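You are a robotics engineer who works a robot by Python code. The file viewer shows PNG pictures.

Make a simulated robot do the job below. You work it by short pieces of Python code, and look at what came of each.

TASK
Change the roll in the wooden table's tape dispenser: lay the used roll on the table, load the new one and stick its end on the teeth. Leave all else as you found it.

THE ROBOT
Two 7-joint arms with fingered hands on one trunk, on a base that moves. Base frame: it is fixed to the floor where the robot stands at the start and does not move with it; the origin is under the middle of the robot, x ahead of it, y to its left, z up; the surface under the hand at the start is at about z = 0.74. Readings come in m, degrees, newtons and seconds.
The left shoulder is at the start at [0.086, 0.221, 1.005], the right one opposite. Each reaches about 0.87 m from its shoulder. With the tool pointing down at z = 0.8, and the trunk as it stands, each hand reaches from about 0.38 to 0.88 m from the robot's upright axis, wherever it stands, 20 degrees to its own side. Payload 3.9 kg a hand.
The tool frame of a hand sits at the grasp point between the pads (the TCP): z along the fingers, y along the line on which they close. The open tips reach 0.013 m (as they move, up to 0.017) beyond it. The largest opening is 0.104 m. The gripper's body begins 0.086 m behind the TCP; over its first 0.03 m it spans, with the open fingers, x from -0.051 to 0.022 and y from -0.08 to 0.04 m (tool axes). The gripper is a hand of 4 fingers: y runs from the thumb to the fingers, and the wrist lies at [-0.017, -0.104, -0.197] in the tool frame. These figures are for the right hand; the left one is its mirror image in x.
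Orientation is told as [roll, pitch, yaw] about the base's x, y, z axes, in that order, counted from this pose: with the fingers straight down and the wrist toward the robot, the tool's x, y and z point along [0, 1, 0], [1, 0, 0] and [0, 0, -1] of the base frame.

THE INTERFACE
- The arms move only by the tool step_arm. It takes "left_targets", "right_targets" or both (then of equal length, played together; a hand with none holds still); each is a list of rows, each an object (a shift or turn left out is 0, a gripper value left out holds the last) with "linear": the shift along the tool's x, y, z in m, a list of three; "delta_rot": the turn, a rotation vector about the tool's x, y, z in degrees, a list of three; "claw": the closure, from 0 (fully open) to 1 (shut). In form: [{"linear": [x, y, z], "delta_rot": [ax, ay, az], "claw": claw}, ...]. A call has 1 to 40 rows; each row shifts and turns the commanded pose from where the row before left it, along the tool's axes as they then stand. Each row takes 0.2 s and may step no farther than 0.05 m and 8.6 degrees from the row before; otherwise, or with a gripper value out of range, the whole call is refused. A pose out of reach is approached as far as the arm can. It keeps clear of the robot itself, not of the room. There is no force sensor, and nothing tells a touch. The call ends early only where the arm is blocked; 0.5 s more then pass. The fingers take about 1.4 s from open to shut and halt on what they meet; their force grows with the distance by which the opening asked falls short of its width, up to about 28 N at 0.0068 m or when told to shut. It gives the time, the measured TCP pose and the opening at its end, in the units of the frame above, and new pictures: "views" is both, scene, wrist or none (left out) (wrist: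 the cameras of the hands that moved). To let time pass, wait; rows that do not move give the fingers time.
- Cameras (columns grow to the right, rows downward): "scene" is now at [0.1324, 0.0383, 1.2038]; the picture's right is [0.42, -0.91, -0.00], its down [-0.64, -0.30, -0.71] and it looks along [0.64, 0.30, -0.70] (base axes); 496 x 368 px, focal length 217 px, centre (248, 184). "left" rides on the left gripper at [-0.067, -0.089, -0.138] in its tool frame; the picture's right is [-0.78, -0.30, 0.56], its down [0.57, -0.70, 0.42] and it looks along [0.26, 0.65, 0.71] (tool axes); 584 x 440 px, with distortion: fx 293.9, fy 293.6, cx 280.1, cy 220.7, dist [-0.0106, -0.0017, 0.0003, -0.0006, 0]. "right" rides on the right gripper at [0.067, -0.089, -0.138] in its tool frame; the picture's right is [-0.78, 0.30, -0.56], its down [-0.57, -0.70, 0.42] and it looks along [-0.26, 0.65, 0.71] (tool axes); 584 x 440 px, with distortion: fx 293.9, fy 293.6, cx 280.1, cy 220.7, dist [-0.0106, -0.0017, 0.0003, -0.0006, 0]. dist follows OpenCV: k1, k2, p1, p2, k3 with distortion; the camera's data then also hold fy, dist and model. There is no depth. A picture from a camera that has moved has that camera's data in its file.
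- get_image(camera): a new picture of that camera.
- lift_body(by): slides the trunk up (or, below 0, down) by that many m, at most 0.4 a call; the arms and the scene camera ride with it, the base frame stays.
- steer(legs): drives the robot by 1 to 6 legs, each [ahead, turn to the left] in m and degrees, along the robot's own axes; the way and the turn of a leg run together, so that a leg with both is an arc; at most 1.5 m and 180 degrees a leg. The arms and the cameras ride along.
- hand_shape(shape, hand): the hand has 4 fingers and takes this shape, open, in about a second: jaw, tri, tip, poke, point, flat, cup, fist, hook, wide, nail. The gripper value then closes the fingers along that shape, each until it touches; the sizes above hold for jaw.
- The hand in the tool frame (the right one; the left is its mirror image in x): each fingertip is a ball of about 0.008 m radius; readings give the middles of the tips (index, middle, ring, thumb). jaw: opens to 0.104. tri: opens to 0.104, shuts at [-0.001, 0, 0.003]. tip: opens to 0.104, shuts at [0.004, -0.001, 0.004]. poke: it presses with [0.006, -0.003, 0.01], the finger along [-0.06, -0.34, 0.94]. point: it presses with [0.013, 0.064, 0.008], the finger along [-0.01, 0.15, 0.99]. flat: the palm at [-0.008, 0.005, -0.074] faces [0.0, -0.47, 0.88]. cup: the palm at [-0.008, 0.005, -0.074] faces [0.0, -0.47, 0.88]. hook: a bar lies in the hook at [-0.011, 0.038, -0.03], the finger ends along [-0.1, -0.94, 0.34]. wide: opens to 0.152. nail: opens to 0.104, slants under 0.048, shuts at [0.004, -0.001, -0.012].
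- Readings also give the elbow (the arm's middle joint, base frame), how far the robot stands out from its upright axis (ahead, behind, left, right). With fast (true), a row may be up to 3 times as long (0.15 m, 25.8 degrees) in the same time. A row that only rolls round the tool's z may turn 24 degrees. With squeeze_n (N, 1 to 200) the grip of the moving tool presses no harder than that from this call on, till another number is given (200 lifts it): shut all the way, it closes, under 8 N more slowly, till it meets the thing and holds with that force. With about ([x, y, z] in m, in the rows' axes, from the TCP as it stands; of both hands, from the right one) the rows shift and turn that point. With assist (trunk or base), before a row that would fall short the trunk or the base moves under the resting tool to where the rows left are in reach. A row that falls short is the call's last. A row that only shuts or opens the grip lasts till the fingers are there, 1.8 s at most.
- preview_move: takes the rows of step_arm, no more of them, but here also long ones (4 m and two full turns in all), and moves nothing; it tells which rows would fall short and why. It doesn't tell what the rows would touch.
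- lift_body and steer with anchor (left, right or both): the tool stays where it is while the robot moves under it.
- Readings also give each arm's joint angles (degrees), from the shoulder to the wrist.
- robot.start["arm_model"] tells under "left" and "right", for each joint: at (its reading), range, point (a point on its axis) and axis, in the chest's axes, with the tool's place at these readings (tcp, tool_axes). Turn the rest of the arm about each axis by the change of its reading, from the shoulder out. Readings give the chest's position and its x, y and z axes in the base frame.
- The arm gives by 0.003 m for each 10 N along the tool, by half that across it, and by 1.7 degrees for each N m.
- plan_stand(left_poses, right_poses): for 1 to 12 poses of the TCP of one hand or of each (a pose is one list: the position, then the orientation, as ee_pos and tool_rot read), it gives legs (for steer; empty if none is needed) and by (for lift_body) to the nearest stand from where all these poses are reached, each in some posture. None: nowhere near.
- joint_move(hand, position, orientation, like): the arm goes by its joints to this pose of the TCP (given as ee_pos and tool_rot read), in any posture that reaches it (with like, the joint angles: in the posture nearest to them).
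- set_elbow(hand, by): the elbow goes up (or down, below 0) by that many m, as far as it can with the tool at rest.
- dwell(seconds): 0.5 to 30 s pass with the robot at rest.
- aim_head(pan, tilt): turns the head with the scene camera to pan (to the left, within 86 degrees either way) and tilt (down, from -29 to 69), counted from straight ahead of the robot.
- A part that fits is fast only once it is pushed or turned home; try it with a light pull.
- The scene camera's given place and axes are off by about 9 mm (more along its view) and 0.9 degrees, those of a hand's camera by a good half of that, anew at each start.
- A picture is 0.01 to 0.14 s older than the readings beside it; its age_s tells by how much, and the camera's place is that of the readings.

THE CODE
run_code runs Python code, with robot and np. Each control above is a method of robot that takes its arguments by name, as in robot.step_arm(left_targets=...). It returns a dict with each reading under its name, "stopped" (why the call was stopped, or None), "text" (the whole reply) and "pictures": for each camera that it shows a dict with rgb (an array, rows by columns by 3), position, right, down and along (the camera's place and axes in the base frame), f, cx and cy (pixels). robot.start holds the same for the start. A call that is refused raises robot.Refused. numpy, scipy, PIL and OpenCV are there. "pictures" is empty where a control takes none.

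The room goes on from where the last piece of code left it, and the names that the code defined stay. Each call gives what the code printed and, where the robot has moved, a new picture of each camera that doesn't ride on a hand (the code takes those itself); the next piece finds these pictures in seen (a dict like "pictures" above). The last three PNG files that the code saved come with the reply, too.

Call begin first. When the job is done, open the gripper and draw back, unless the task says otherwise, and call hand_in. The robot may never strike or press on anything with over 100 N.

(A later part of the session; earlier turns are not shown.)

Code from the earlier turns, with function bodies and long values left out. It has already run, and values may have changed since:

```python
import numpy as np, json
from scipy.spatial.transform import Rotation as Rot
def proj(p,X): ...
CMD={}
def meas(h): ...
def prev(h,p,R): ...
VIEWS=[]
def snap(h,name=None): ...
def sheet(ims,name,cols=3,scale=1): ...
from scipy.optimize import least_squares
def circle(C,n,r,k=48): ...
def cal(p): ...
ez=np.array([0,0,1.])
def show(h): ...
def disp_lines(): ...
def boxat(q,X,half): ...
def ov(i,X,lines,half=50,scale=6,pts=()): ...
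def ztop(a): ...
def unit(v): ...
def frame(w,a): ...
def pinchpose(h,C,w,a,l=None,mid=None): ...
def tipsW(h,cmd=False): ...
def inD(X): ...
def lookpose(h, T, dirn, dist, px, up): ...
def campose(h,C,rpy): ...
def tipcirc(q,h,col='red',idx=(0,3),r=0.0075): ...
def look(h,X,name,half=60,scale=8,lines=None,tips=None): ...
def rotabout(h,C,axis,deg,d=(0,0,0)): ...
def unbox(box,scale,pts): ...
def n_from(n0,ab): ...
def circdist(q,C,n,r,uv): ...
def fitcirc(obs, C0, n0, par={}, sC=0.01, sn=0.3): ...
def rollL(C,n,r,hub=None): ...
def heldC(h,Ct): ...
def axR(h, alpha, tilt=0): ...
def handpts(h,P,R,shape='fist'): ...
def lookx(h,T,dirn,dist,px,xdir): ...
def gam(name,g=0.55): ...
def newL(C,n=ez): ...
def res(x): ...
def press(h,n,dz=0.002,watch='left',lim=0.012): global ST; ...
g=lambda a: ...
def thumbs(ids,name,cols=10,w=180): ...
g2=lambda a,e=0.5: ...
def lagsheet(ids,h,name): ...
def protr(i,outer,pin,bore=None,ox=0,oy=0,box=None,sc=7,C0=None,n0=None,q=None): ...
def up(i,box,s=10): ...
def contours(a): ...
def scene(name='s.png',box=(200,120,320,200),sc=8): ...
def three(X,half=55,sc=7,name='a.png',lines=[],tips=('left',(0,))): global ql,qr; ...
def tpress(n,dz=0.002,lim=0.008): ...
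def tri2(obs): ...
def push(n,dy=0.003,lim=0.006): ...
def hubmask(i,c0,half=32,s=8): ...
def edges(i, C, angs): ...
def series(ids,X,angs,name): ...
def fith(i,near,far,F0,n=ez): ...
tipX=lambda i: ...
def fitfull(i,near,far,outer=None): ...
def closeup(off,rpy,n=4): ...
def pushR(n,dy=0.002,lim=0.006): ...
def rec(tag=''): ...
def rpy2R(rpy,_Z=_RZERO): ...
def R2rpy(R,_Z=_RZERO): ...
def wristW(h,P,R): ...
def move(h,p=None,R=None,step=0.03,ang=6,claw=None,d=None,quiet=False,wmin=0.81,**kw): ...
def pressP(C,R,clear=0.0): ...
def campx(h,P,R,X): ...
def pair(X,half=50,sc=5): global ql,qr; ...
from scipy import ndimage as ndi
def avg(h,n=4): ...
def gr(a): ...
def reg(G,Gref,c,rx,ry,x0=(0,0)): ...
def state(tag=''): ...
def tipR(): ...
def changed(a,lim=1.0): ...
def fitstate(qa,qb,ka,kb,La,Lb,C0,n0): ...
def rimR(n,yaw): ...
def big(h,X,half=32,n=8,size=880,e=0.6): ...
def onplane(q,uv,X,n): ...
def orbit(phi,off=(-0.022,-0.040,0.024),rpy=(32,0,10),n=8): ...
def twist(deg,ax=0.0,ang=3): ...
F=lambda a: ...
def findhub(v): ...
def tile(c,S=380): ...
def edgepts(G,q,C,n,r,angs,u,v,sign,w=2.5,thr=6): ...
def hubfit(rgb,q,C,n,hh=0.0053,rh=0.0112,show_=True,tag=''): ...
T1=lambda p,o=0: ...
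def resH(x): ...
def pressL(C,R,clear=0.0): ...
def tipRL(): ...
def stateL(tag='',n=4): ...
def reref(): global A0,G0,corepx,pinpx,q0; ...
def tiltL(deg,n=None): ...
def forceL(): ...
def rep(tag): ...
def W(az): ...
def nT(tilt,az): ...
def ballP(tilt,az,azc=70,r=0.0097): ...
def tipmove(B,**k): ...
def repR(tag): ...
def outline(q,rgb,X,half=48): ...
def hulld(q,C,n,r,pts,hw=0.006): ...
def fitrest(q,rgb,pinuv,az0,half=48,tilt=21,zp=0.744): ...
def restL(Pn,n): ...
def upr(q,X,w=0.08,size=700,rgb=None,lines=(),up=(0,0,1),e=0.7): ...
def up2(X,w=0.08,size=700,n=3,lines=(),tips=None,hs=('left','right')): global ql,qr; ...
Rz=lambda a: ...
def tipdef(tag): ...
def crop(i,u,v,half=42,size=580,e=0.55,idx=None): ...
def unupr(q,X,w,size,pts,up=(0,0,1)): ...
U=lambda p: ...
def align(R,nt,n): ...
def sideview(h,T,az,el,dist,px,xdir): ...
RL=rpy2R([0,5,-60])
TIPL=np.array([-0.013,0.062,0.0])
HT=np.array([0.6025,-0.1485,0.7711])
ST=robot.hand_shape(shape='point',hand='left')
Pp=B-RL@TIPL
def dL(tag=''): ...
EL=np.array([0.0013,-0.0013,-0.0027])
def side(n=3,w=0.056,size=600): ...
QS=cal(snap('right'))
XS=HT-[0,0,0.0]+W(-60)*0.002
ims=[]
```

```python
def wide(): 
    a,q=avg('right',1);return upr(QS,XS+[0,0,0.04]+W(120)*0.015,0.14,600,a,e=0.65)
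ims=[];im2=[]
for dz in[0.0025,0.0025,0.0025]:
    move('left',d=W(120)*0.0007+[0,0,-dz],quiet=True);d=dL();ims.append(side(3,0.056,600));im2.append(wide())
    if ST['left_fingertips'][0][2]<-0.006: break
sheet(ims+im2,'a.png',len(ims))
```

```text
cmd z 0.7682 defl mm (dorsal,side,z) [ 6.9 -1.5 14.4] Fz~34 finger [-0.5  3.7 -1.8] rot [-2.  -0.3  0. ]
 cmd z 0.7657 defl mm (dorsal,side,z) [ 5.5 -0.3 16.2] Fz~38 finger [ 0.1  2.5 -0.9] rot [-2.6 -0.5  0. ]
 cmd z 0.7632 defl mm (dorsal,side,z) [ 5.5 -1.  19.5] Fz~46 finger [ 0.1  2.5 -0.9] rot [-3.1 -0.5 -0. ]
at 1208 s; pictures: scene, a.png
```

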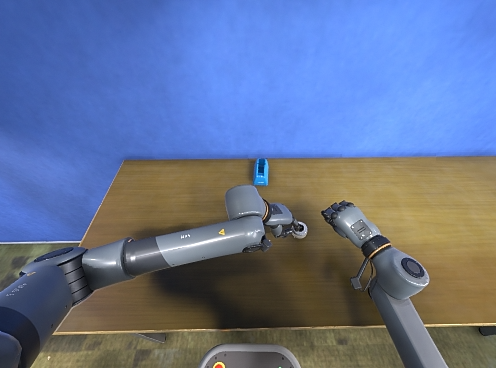

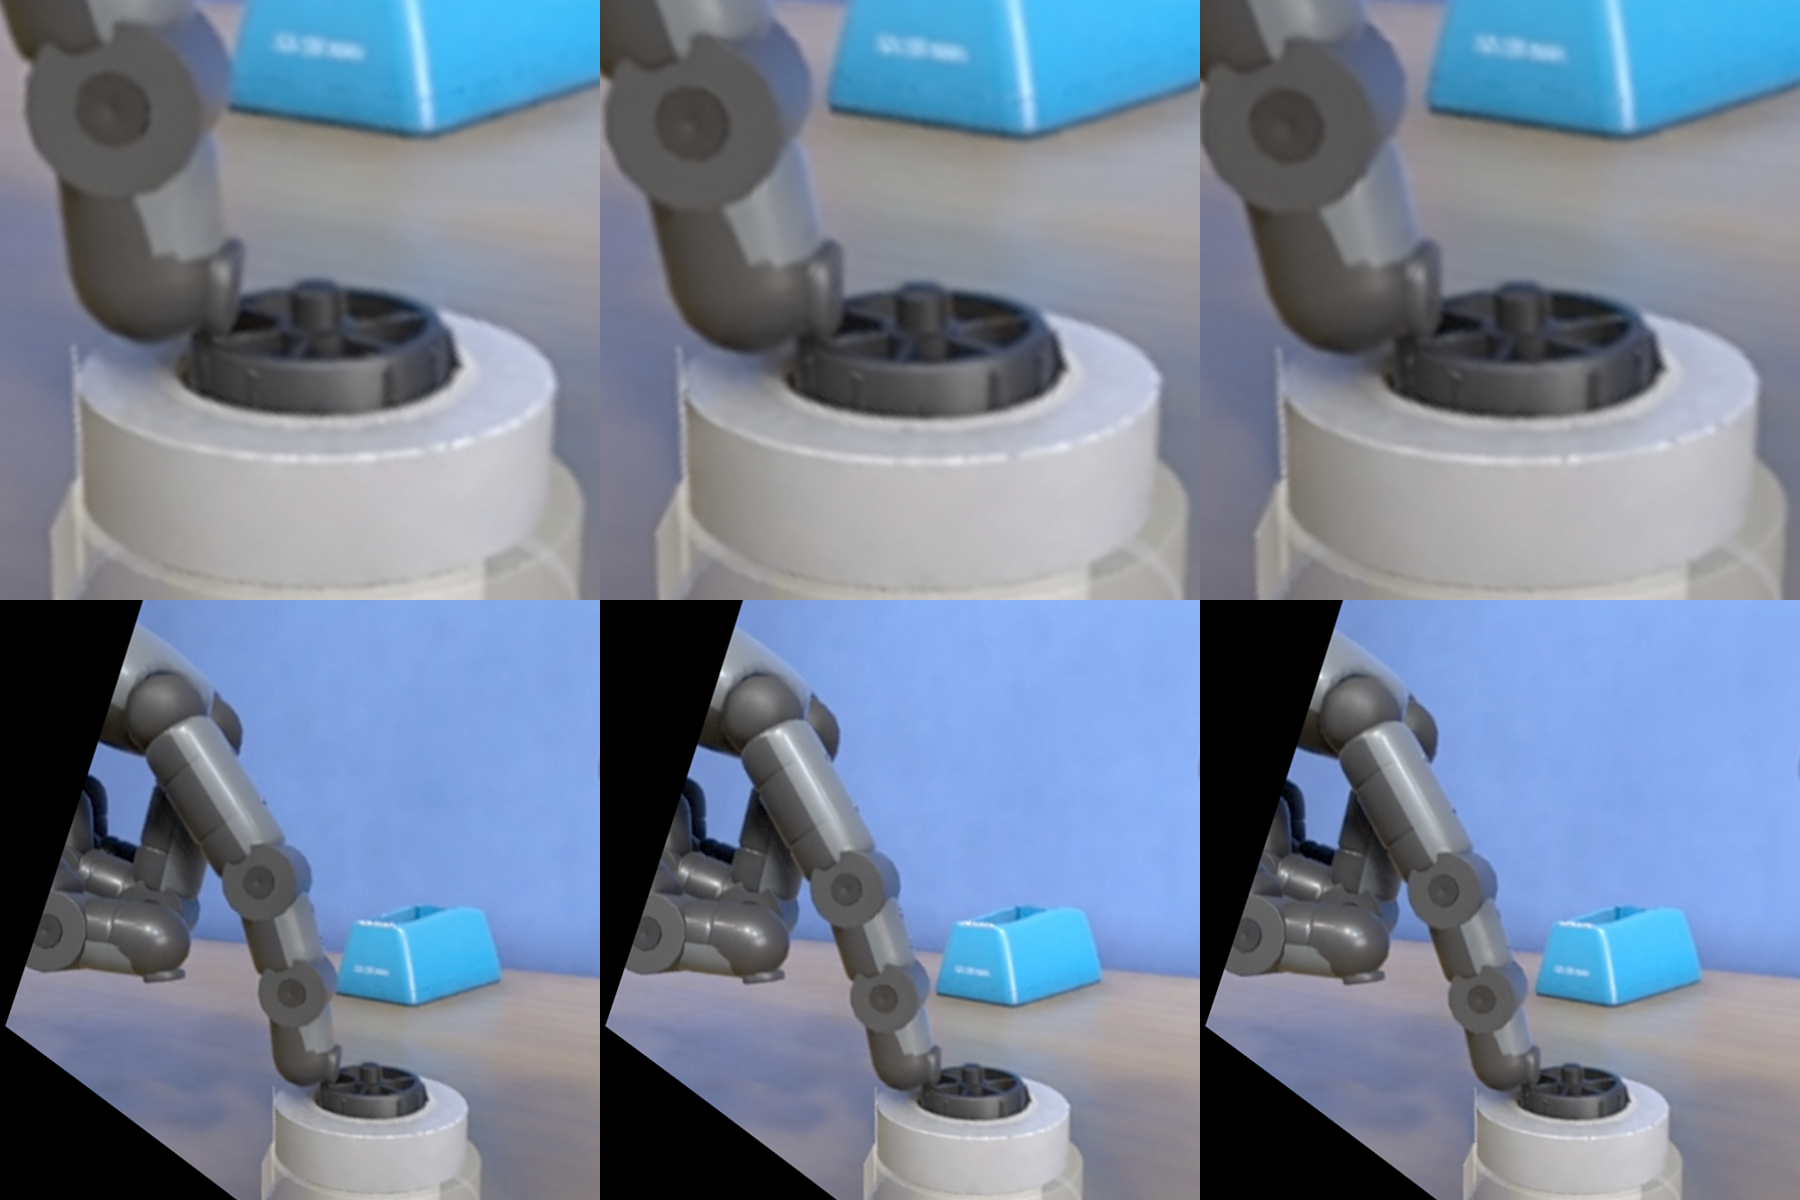

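```python
idx=[i for i in range(len(VIEWS)-60,len(VIEWS)) if VIEWS[i]['hand']=='right']
runs=[];
for i in idx:
    if runs and i==runs[-1][-1]+1: runs[-1].append(i)
    else: runs.append([i])
print(runs)
A=lambda r:np.mean([VIEWS[j]['rgb'].astype(float) for j in r],0)
anow,_=avg('right',10)
XZ=HT+W(-60)*0.003-[0,0,0.004]
sheet([upr(QS,XZ,0.036,850,A(r),e=0.55) for r in (runs[-8],runs[-6],runs[-4])]+[upr(QS,XZ,0.036,850,anow,e=0.55)],'a.png',2)
```

```text
[[1154, 1155, 1156, 1157], [1159], [1161, 1162, 1163], [1165, 1166, 1167], [1169, 1170, 1171], [1173, 1174, 1175], [1177, 1178, 1179], [1181, 1182, 1183], [1185, 1186, 1187, 1188], [1190, 1191, 1192, 1193], [1195, 1196, 1197, 1198], [1200, 1201, 1202, 1203], [1205, 1206, 1207, 1208], [1210, 1211, 1212, 1213]]
at 1208 s; pictures: a.png
```

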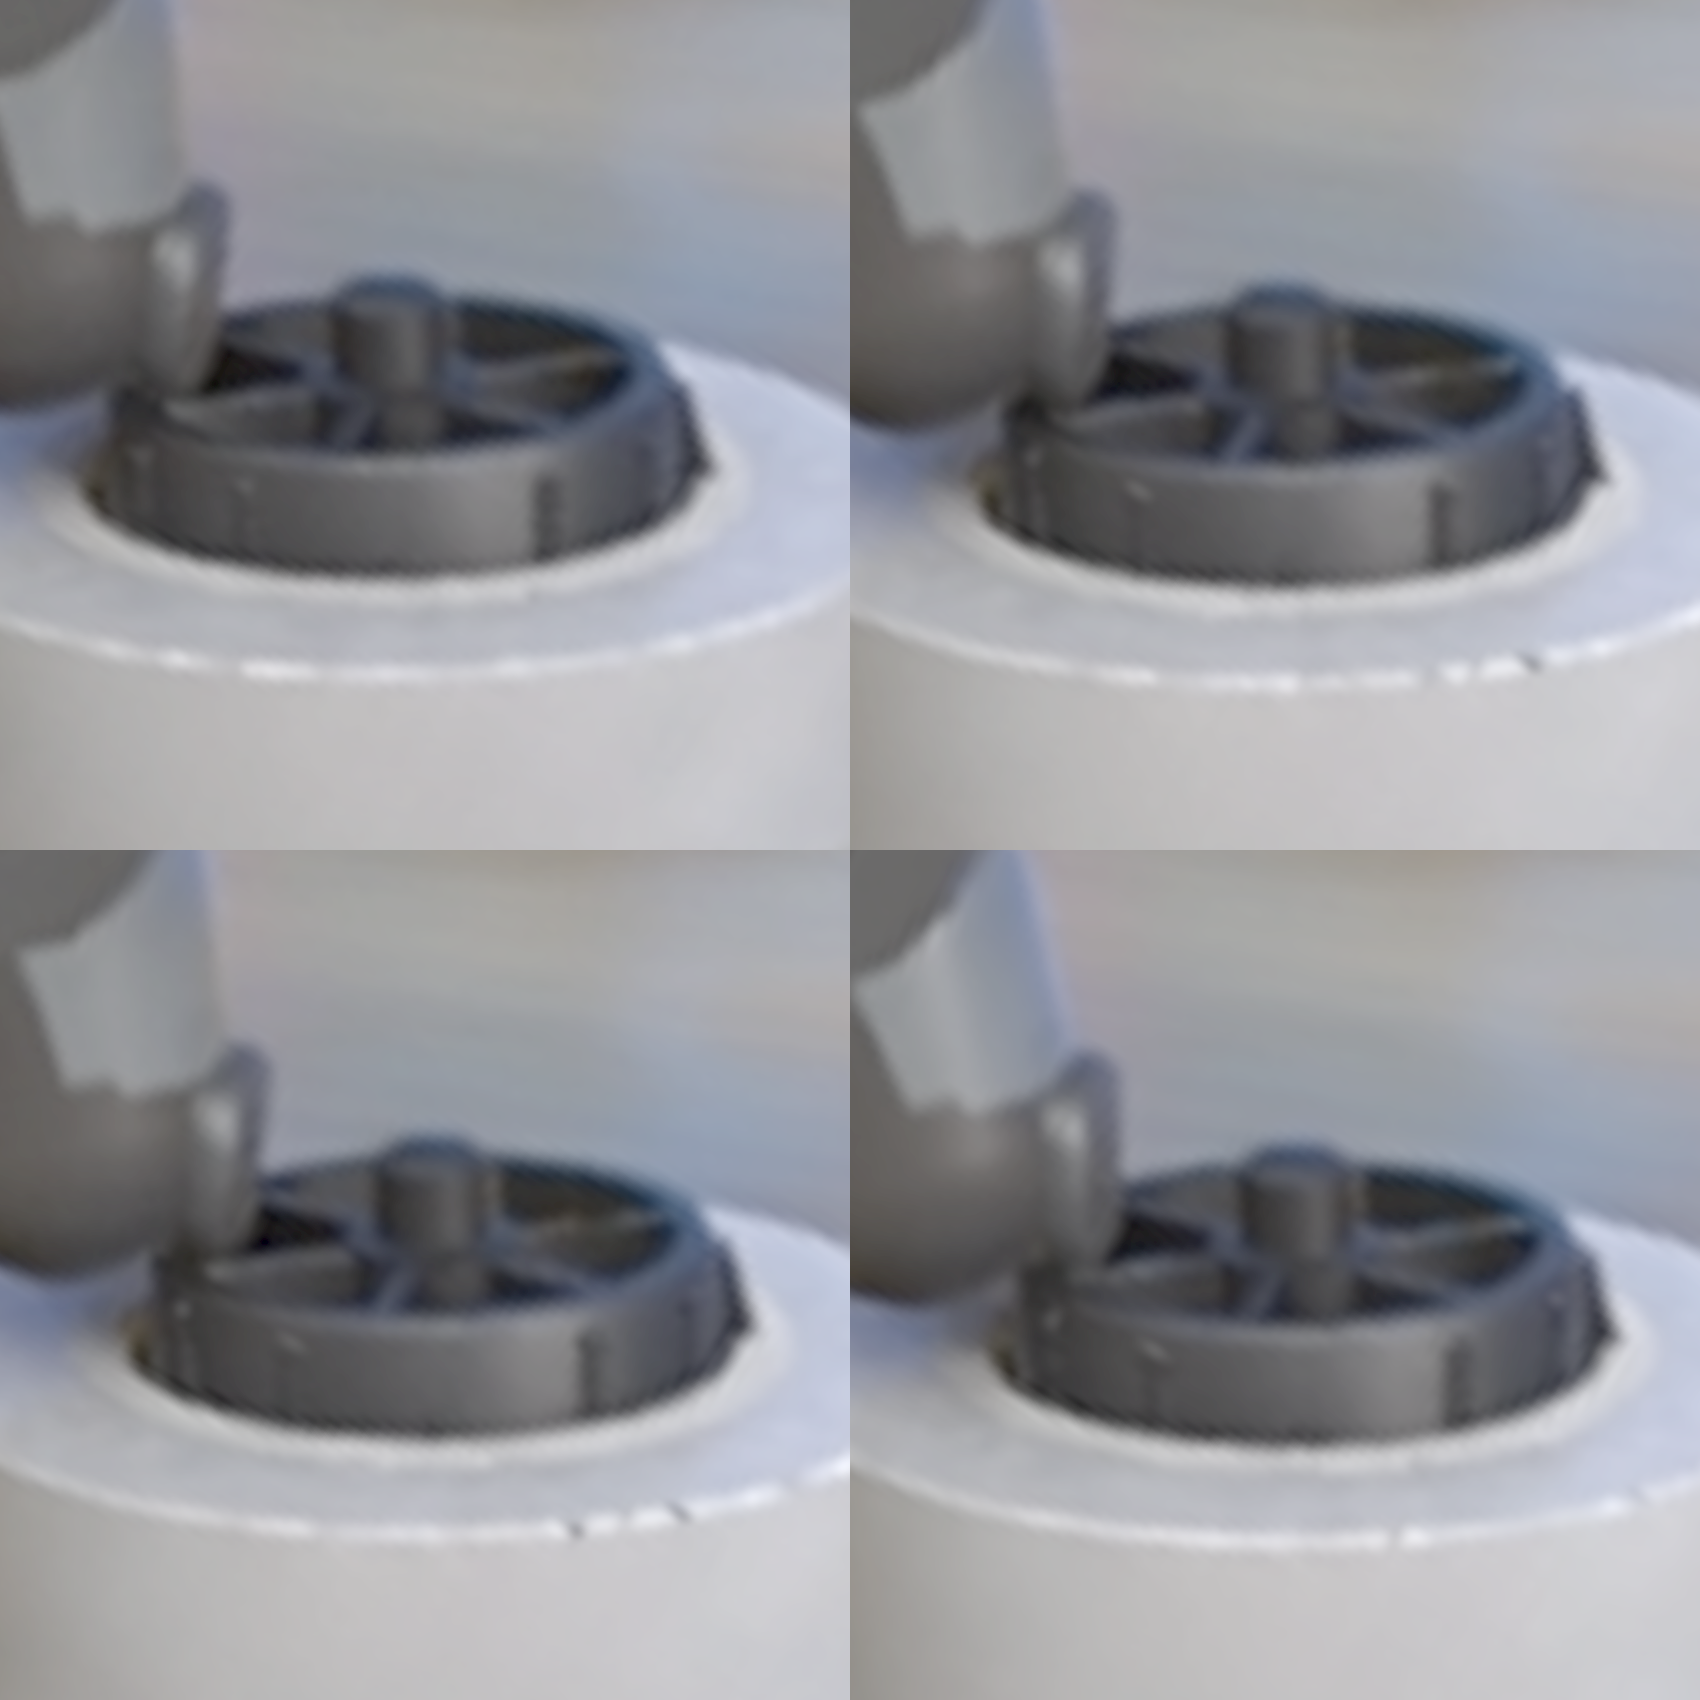

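```python
move('left',d=W(-60)*0.003+[0,0,0.012],step=0.004,quiet=True);dL();a1,_=avg('right',6)
move('left',d=W(-60)*0.0015+[0,0,0.016],step=0.004,quiet=True);dL();a2,_=avg('right',8)
G=lambda a:ndi.gaussian_filter(a[...,2],0.4)
for nm,Xp,rx in[('pin',HT+W(-60)*0.006,7),('roll front',HT+W(-60)*0.0035+W(212)*0.02-[0,0,0.006],7),('nub',HT+W(-60)*0.018-[0,0,0.005],9),('disp',np.array([0.79,-0.06,0.745]),12)]:
    c=proj(QS,Xp)[0];print(nm,[np.round(reg(G(b),G(anow),c,rx,rx),2) for b in(a1,a2)])
print('px per mm up',(proj(QS,HT+[0,0,0.001])-proj(QS,HT))[0],'right',(proj(QS,HT+W(-60)*0.001)-proj(QS,HT))[0])
sheet([upr(QS,XZ,0.05,800,b,e=0.55) for b in(anow,a2)],'a.png',2)
for pit in(27,35):
    R=rpy2R([0,pit,-60]);prev('left',HT+W(120)*0.01+[0,0,0.01]-R@TIPL,R)
```

```text
cmd z 0.7752 defl mm (dorsal,side,z) [-6.2 -0.   5.3] Fz~13 finger [ 0.4 -7.5  1.1] rot [-0.7 -0.4 -0. ]
 cmd z 0.7912 defl mm (dorsal,side,z) [0.7 0.5 0.4] Fz~1 finger [ 0.4  1.6 -0.1] rot [ 0.3 -0.2 -0. ]
pin [array([-1.27, -2.27]), array([2.2, 0.3])]
roll front [array([-0.28, -0.26]), array([2.14, 0.78])]
nub [array([-0.92, -1.99]), array([1.96, 0.42])]
disp [array([-0.03, -0.38]), array([ 0.42, -1.19])]
px per mm up [ 1.8747 -0.9271] right [1.1975 1.7604]
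every row is in reach
left fingertips at the last pose, as now bent (base frame): [[0.599, -0.142, 0.778], [0.602, -0.098, 0.86], [0.619, -0.088, 0.865], [0.587, -0.129, 0.816]]
every row is in reach
left fingertips at the last pose, as now bent (base frame): [[0.599, -0.142, 0.777], [0.608, -0.108, 0.863], [0.625, -0.099, 0.869], [0.589, -0.134, 0.818]]
at 1211 s; pictures: scene, a.png
```

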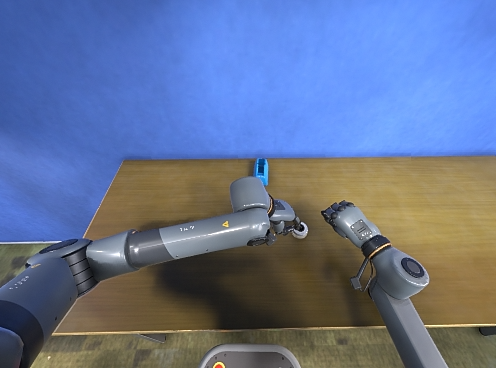

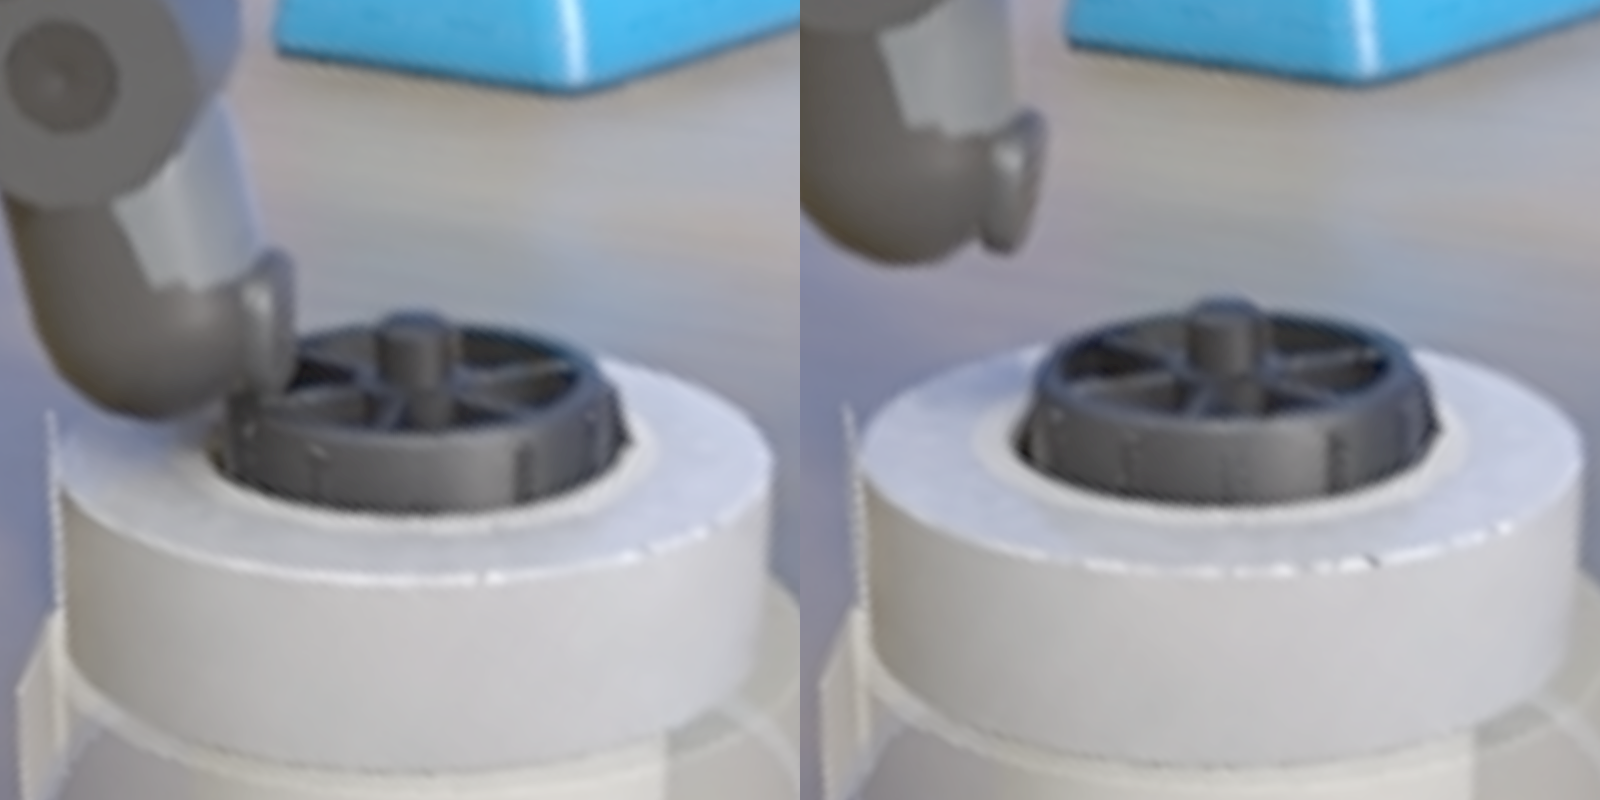

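```python
HT=HT+W(-60)*0.0045+W(210)*0.0015
RL=rpy2R([0,29,-60]);B=HT+W(120)*0.0128+[0,0,0.0097+0.012]
Bc=CMD['left'][0]+CMD['left'][1]@TIPL
move('left',Bc+[0,0,0.008]-CMD['left'][1]@TIPL,quiet=True)
for pit in(13,21,29):
    R=rpy2R([0,pit,-60]);move('left',B+[0,0,0.003]-EL-R@TIPL,R,step=0.008,ang=4,quiet=True)
show('left');dL();XS=HT.copy()
sheet([side(4,0.056,600),wide()]+up2(HT,0.07,600,n=3,hs=('left',),lines=[(circle(HT,ez,0.0113),'orange')],tips=('left',(0,))),'a.png',3)
```

```text
left pos [ 0.5797 -0.0875  0.8259] rpy [ -0.4  29.5 -60.2] gap 0.0 err mm [-0.2 -0.2 -2.7] deg 0.61 q [57.4, 17.9, -64.1, 97.6, 57.4, -91.5, 22.2] elbow [0.4665, 0.2421, 1.0126] chest z 1.1467 
 cmd z 0.8286 defl mm (dorsal,side,z) [ 0.1 -0.6  0.3] Fz~1 finger [ 0.4  1.6 -0.1] rot [ 0.3 -0.2  0.1]
at 1214 s; pictures: scene, a.png
```

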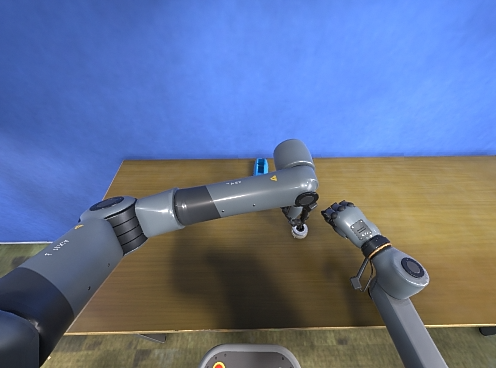

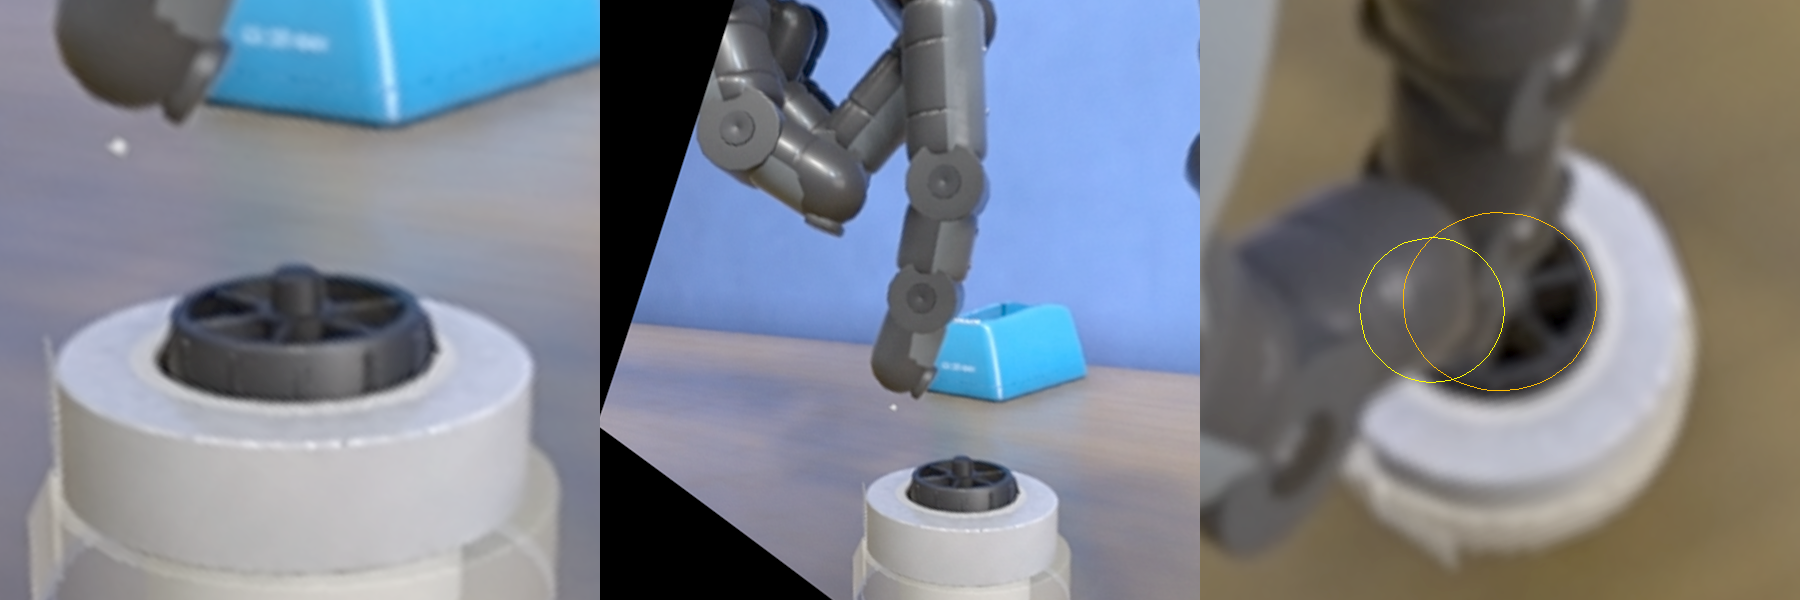

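```python
am=robot.start['arm_model']['left']
try: print([j['range'] for j in am['joints']])
except Exception as e: print(str(am)[:600])
move('left',d=W(-60)*0.0025+[0,0,-0.015],step=0.006,quiet=True);dL();ims=[side()];im2=[]
for dz in[0.003,0.002,0.002,0.002]:
    move('left',d=[0,0,-dz],quiet=True);dL();ims.append(side())
sheet(ims+[wide()],'a.png',3)
```

```text
{'at': [51.22, 66.31, -40.88, 128.87, 53.26, -87.8, 65.91], 'range': [[-66.0, 170.0], [-23.0, 147.0], [-147.0, 147.0], [2.0, 144.0], [-164.0, 164.0], [-115.0, 115.0], [-172.0, 172.0]], 'point': [[0.0698, 0.1536, 0.0001], [0.0859, 0.2208, 0.0074], [0.1301, 0.294, -0.0072], [0.259, 0.45, -0.037], [0.3249, 0.3609, -0.0148], [0.4507, 0.1746, 0.0688], [0.4838, 0.1746, 0.0249]], 'axis': [[0.0, -0.9553, -0.2955], [0.6262, -0.2304, 0.7448], [-0.5102, -0.8435, 0.1681], [0.0359, -0.2162, -0.9757], [-0.3488, 0.9122, -0.215], [-0.729, -0.4083, -0.5494], [-0.6019, 0.0001, 0.7986]], 'slides': [False, False,
 cmd z 0.8136 defl mm (dorsal,side,z) [ 0.9 -0.3  0.6] Fz~1 finger [ 0.4  1.6 -0.1] rot [ 0.3 -0.1  0.2]
 cmd z 0.8106 defl mm (dorsal,side,z) [ 1.4 -0.6  0.5] Fz~1 finger [ 0.4  1.6 -0.1] rot [ 0.2 -0.1  0.2]
 cmd z 0.8086 defl mm (dorsal,side,z) [ 0.1 -1.4  1.7] Fz~4 finger [-0.4  0.3  0.6] rot [ 0.2 -0.1  0.2]
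 cmd z 0.8066 defl mm (dorsal,side,z) [-0.3 -0.6  2.8] Fz~7 finger [-0.2 -0.7  0.8] rot [-0.1 -0.2  0.1]
 cmd z 0.8046 defl mm (dorsal,side,z) [-0.2 -1.   3.9] Fz~9 finger [-0.2 -0.7  0.8] rot [-0.2 -0.2  0.2]
at 1217 s; pictures: scene, a.png
```

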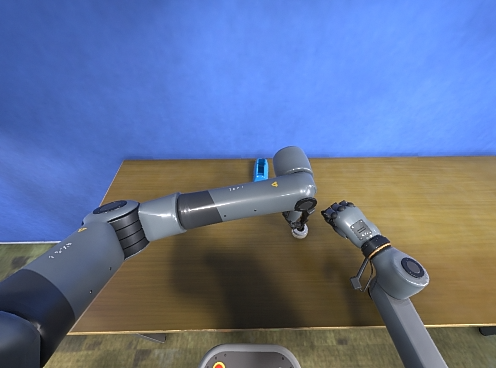

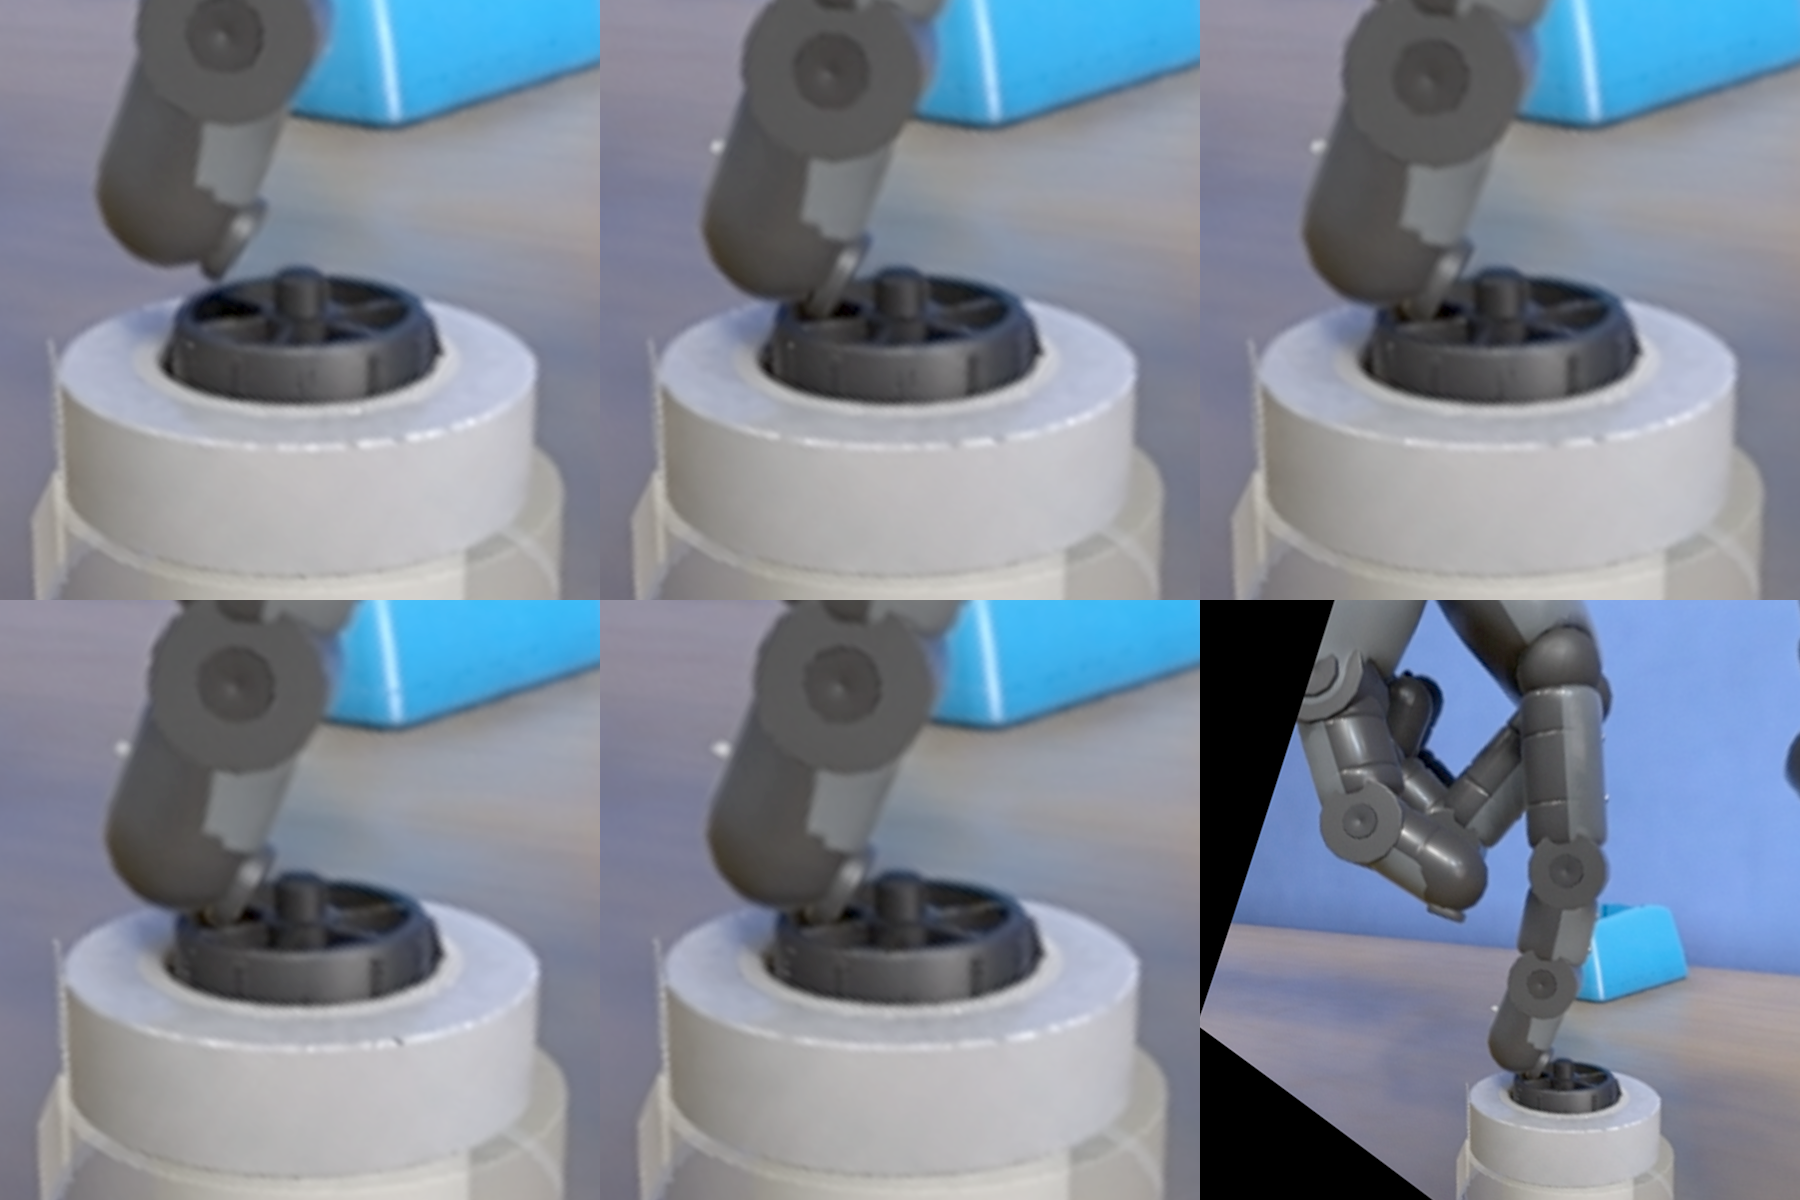

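```python
ims=[];im2=[]
for dz,b in[(0.003,0.002),(0.003,0.001),(0.003,0.0005)]:
    move('left',d=W(120)*b+[0,0,-dz],quiet=True);d=dL();ims.append(side(3,0.056,600));im2.append(wide())
    if ST['left_fingertips'][0][2]<-0.004: break
sheet(ims+im2,'a.png',len(ims))
```

```text
cmd z 0.8016 defl mm (dorsal,side,z) [ 3.2 -0.8  8.2] Fz~19 finger [ 0.4 -0.6  0.2] rot [-0.9 -0.2  0.2]
 cmd z 0.7986 defl mm (dorsal,side,z) [ 2.8 -0.9 11.3] Fz~27 finger [-0.1 -1.5  0.7] rot [-1.9 -0.3  0.2]
 cmd z 0.7956 defl mm (dorsal,side,z) [ 4.3 -1.4 14.6] Fz~35 finger [ 0.5 -1.  -0.5] rot [-2.4 -0.3  0.3]
at 1218 s; pictures: scene, a.png
```

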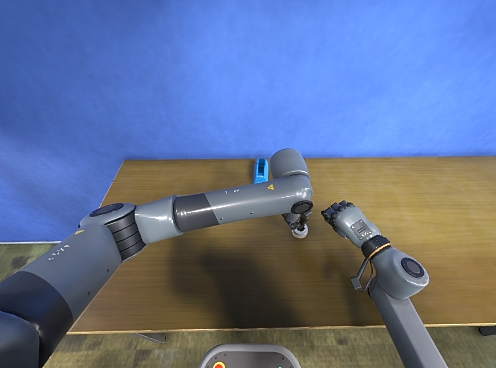

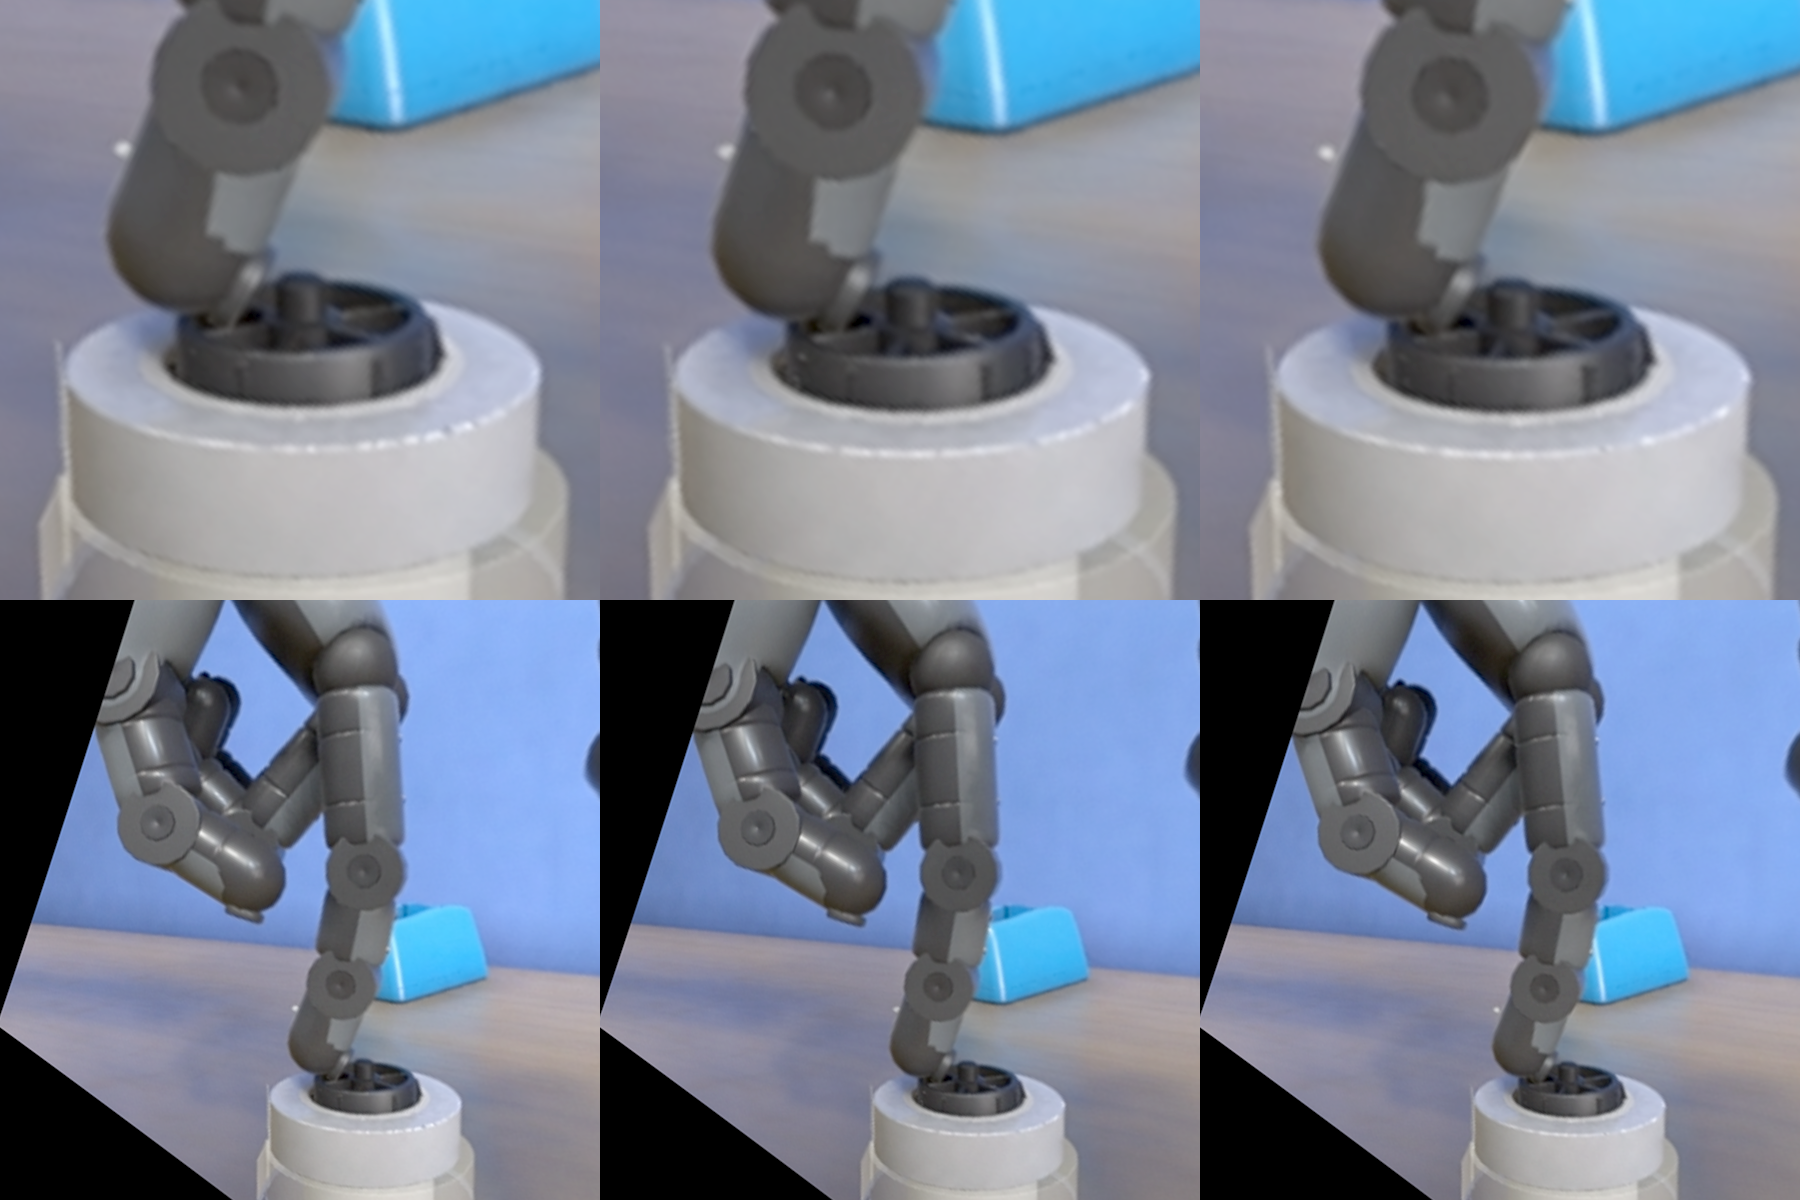

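```python
ims=[];im2=[];dprev=0.0146
for dz,b in[(0.002,0.001),(0.002,0.001),(0.002,0.001)]:
    move('left',d=W(120)*b+[0,0,-dz],quiet=True);d=dL();ims.append(side(3,0.056,600));im2.append(wide())
    if ST['left_fingertips'][0][2]<-0.003 or d[2]<dprev-0.0005: break
    dprev=d[2]
sheet(ims+im2,'a.png',len(ims))
```

```text
cmd z 0.7936 defl mm (dorsal,side,z) [ 6.2 -0.9 16.7] Fz~40 finger [ 0.5 -1.  -0.5] rot [-2.8 -0.4  0.3]
 cmd z 0.7916 defl mm (dorsal,side,z) [ 5.3 -1.1 18. ] Fz~43 finger [ 0.5 -0.3  0.4] rot [-3.3 -0.3  0.2]
 cmd z 0.7896 defl mm (dorsal,side,z) [ 7.  -1.8 21.3] Fz~51 finger [-0.6  0.3 -0.6] rot [-3.8 -0.3  0.3]
at 1220 s; pictures: scene, a.png
```

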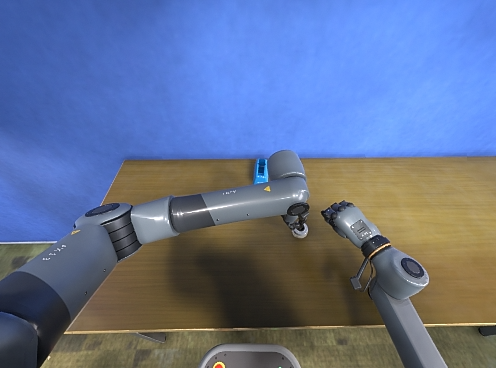

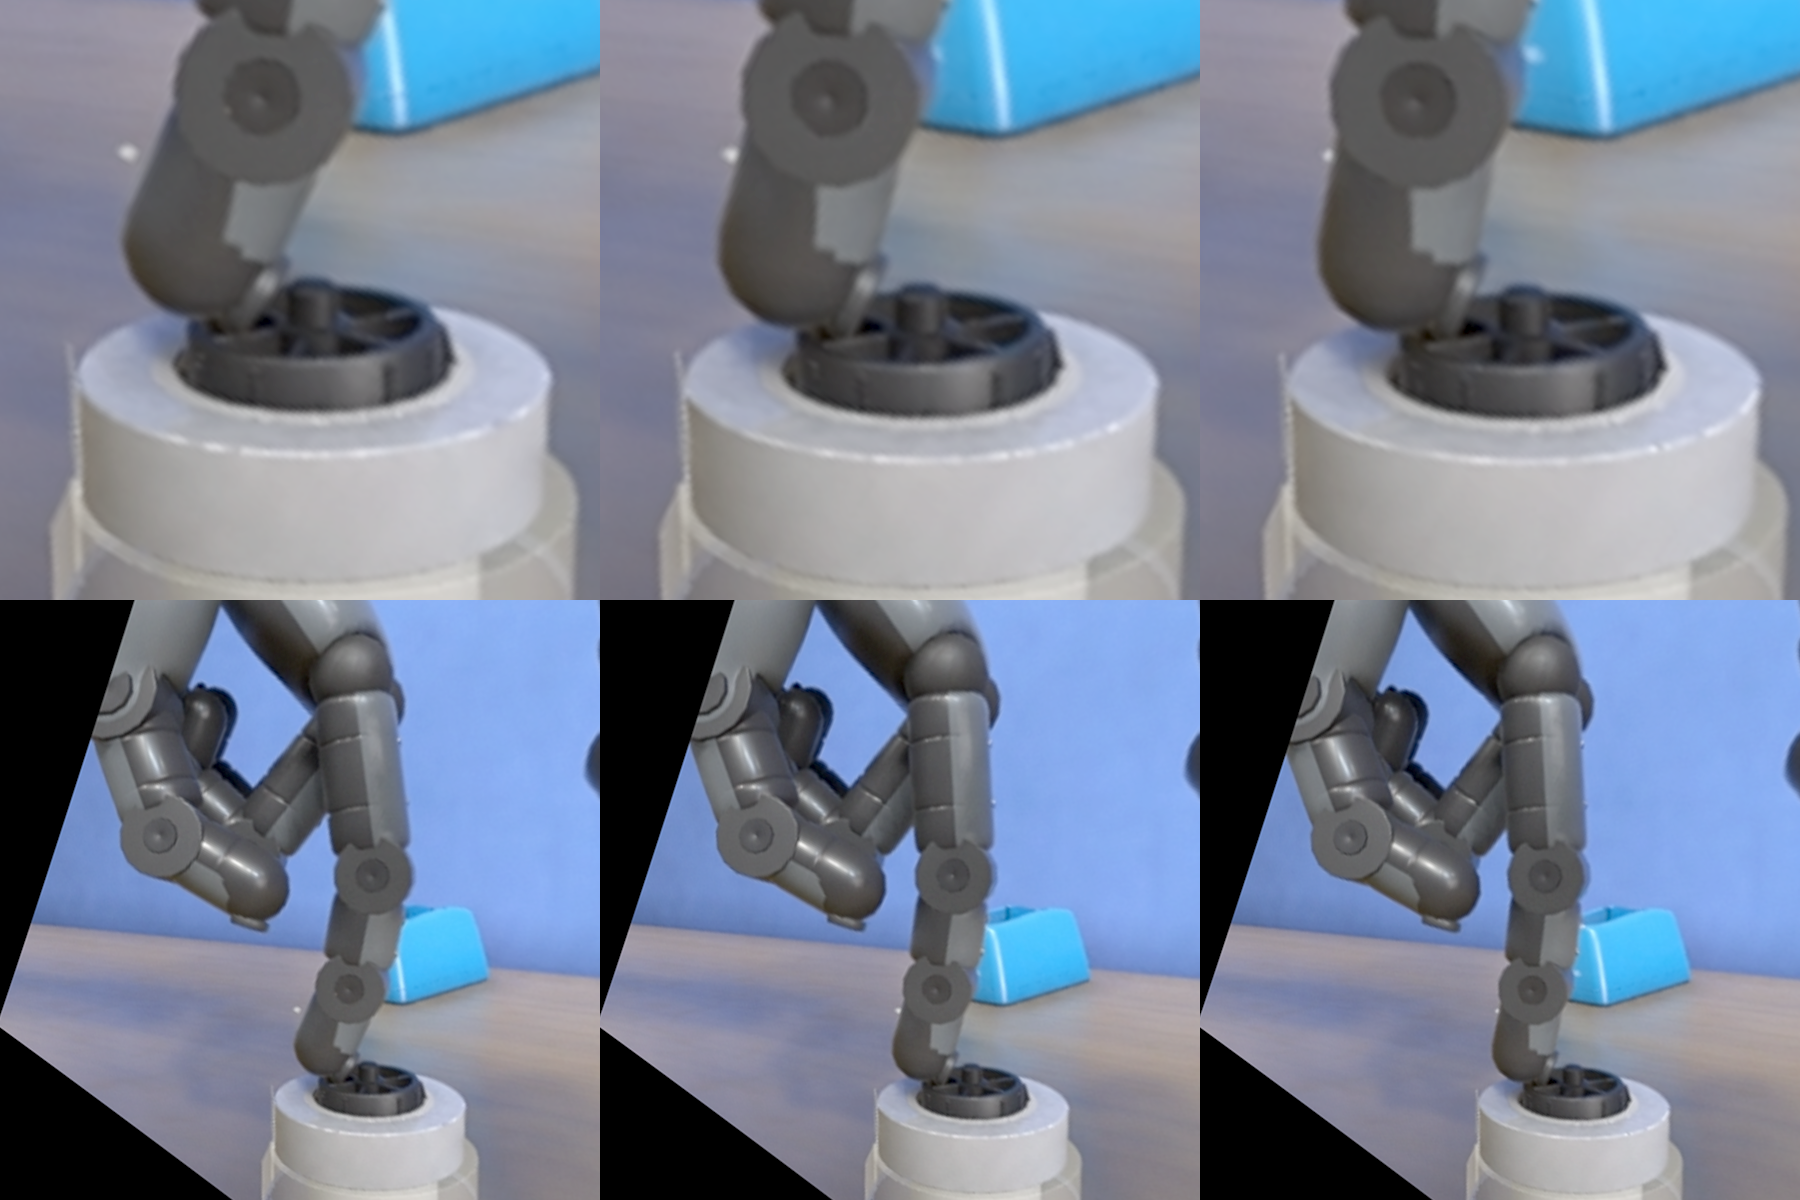

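```python
anow,_=avg('right',12)
S=900;w=0.06
I0=np.array(upr(QS,XS,w,S,a2,e=1.0)).astype(float);I1=np.array(upr(QS,XS,w,S,anow,e=1.0)).astype(float)
def regm(A0,A1,mask,x0,model='t',c=None):
    yy,xx=np.nonzero(mask);r=A0[yy,xx];r=(r-r.mean())/r.std();c=np.array([xx.mean(),yy.mean()]) if c is None else c
    def f(s):
        th=s[2] if model=='r' else 0
        X=xx+s[0]-th*(yy-c[1]);Y=yy+s[1]+th*(xx-c[0])
        v=ndi.map_coordinates(A1,[Y,X],order=1);return (v-v.mean())/v.std()-r
    s=least_squares(f,list(x0)+([0.001] if model=='r' else []),x_scale=[1,1]+([0.005] if model=='r' else []),loss='soft_l1',f_scale=0.2)
    return s.x
sheet([g2(I0.astype(np.uint8),0.6),g2(I1.astype(np.uint8),0.6)],'a.png',2)
```

```text
at 1220 s; pictures: a.png
```

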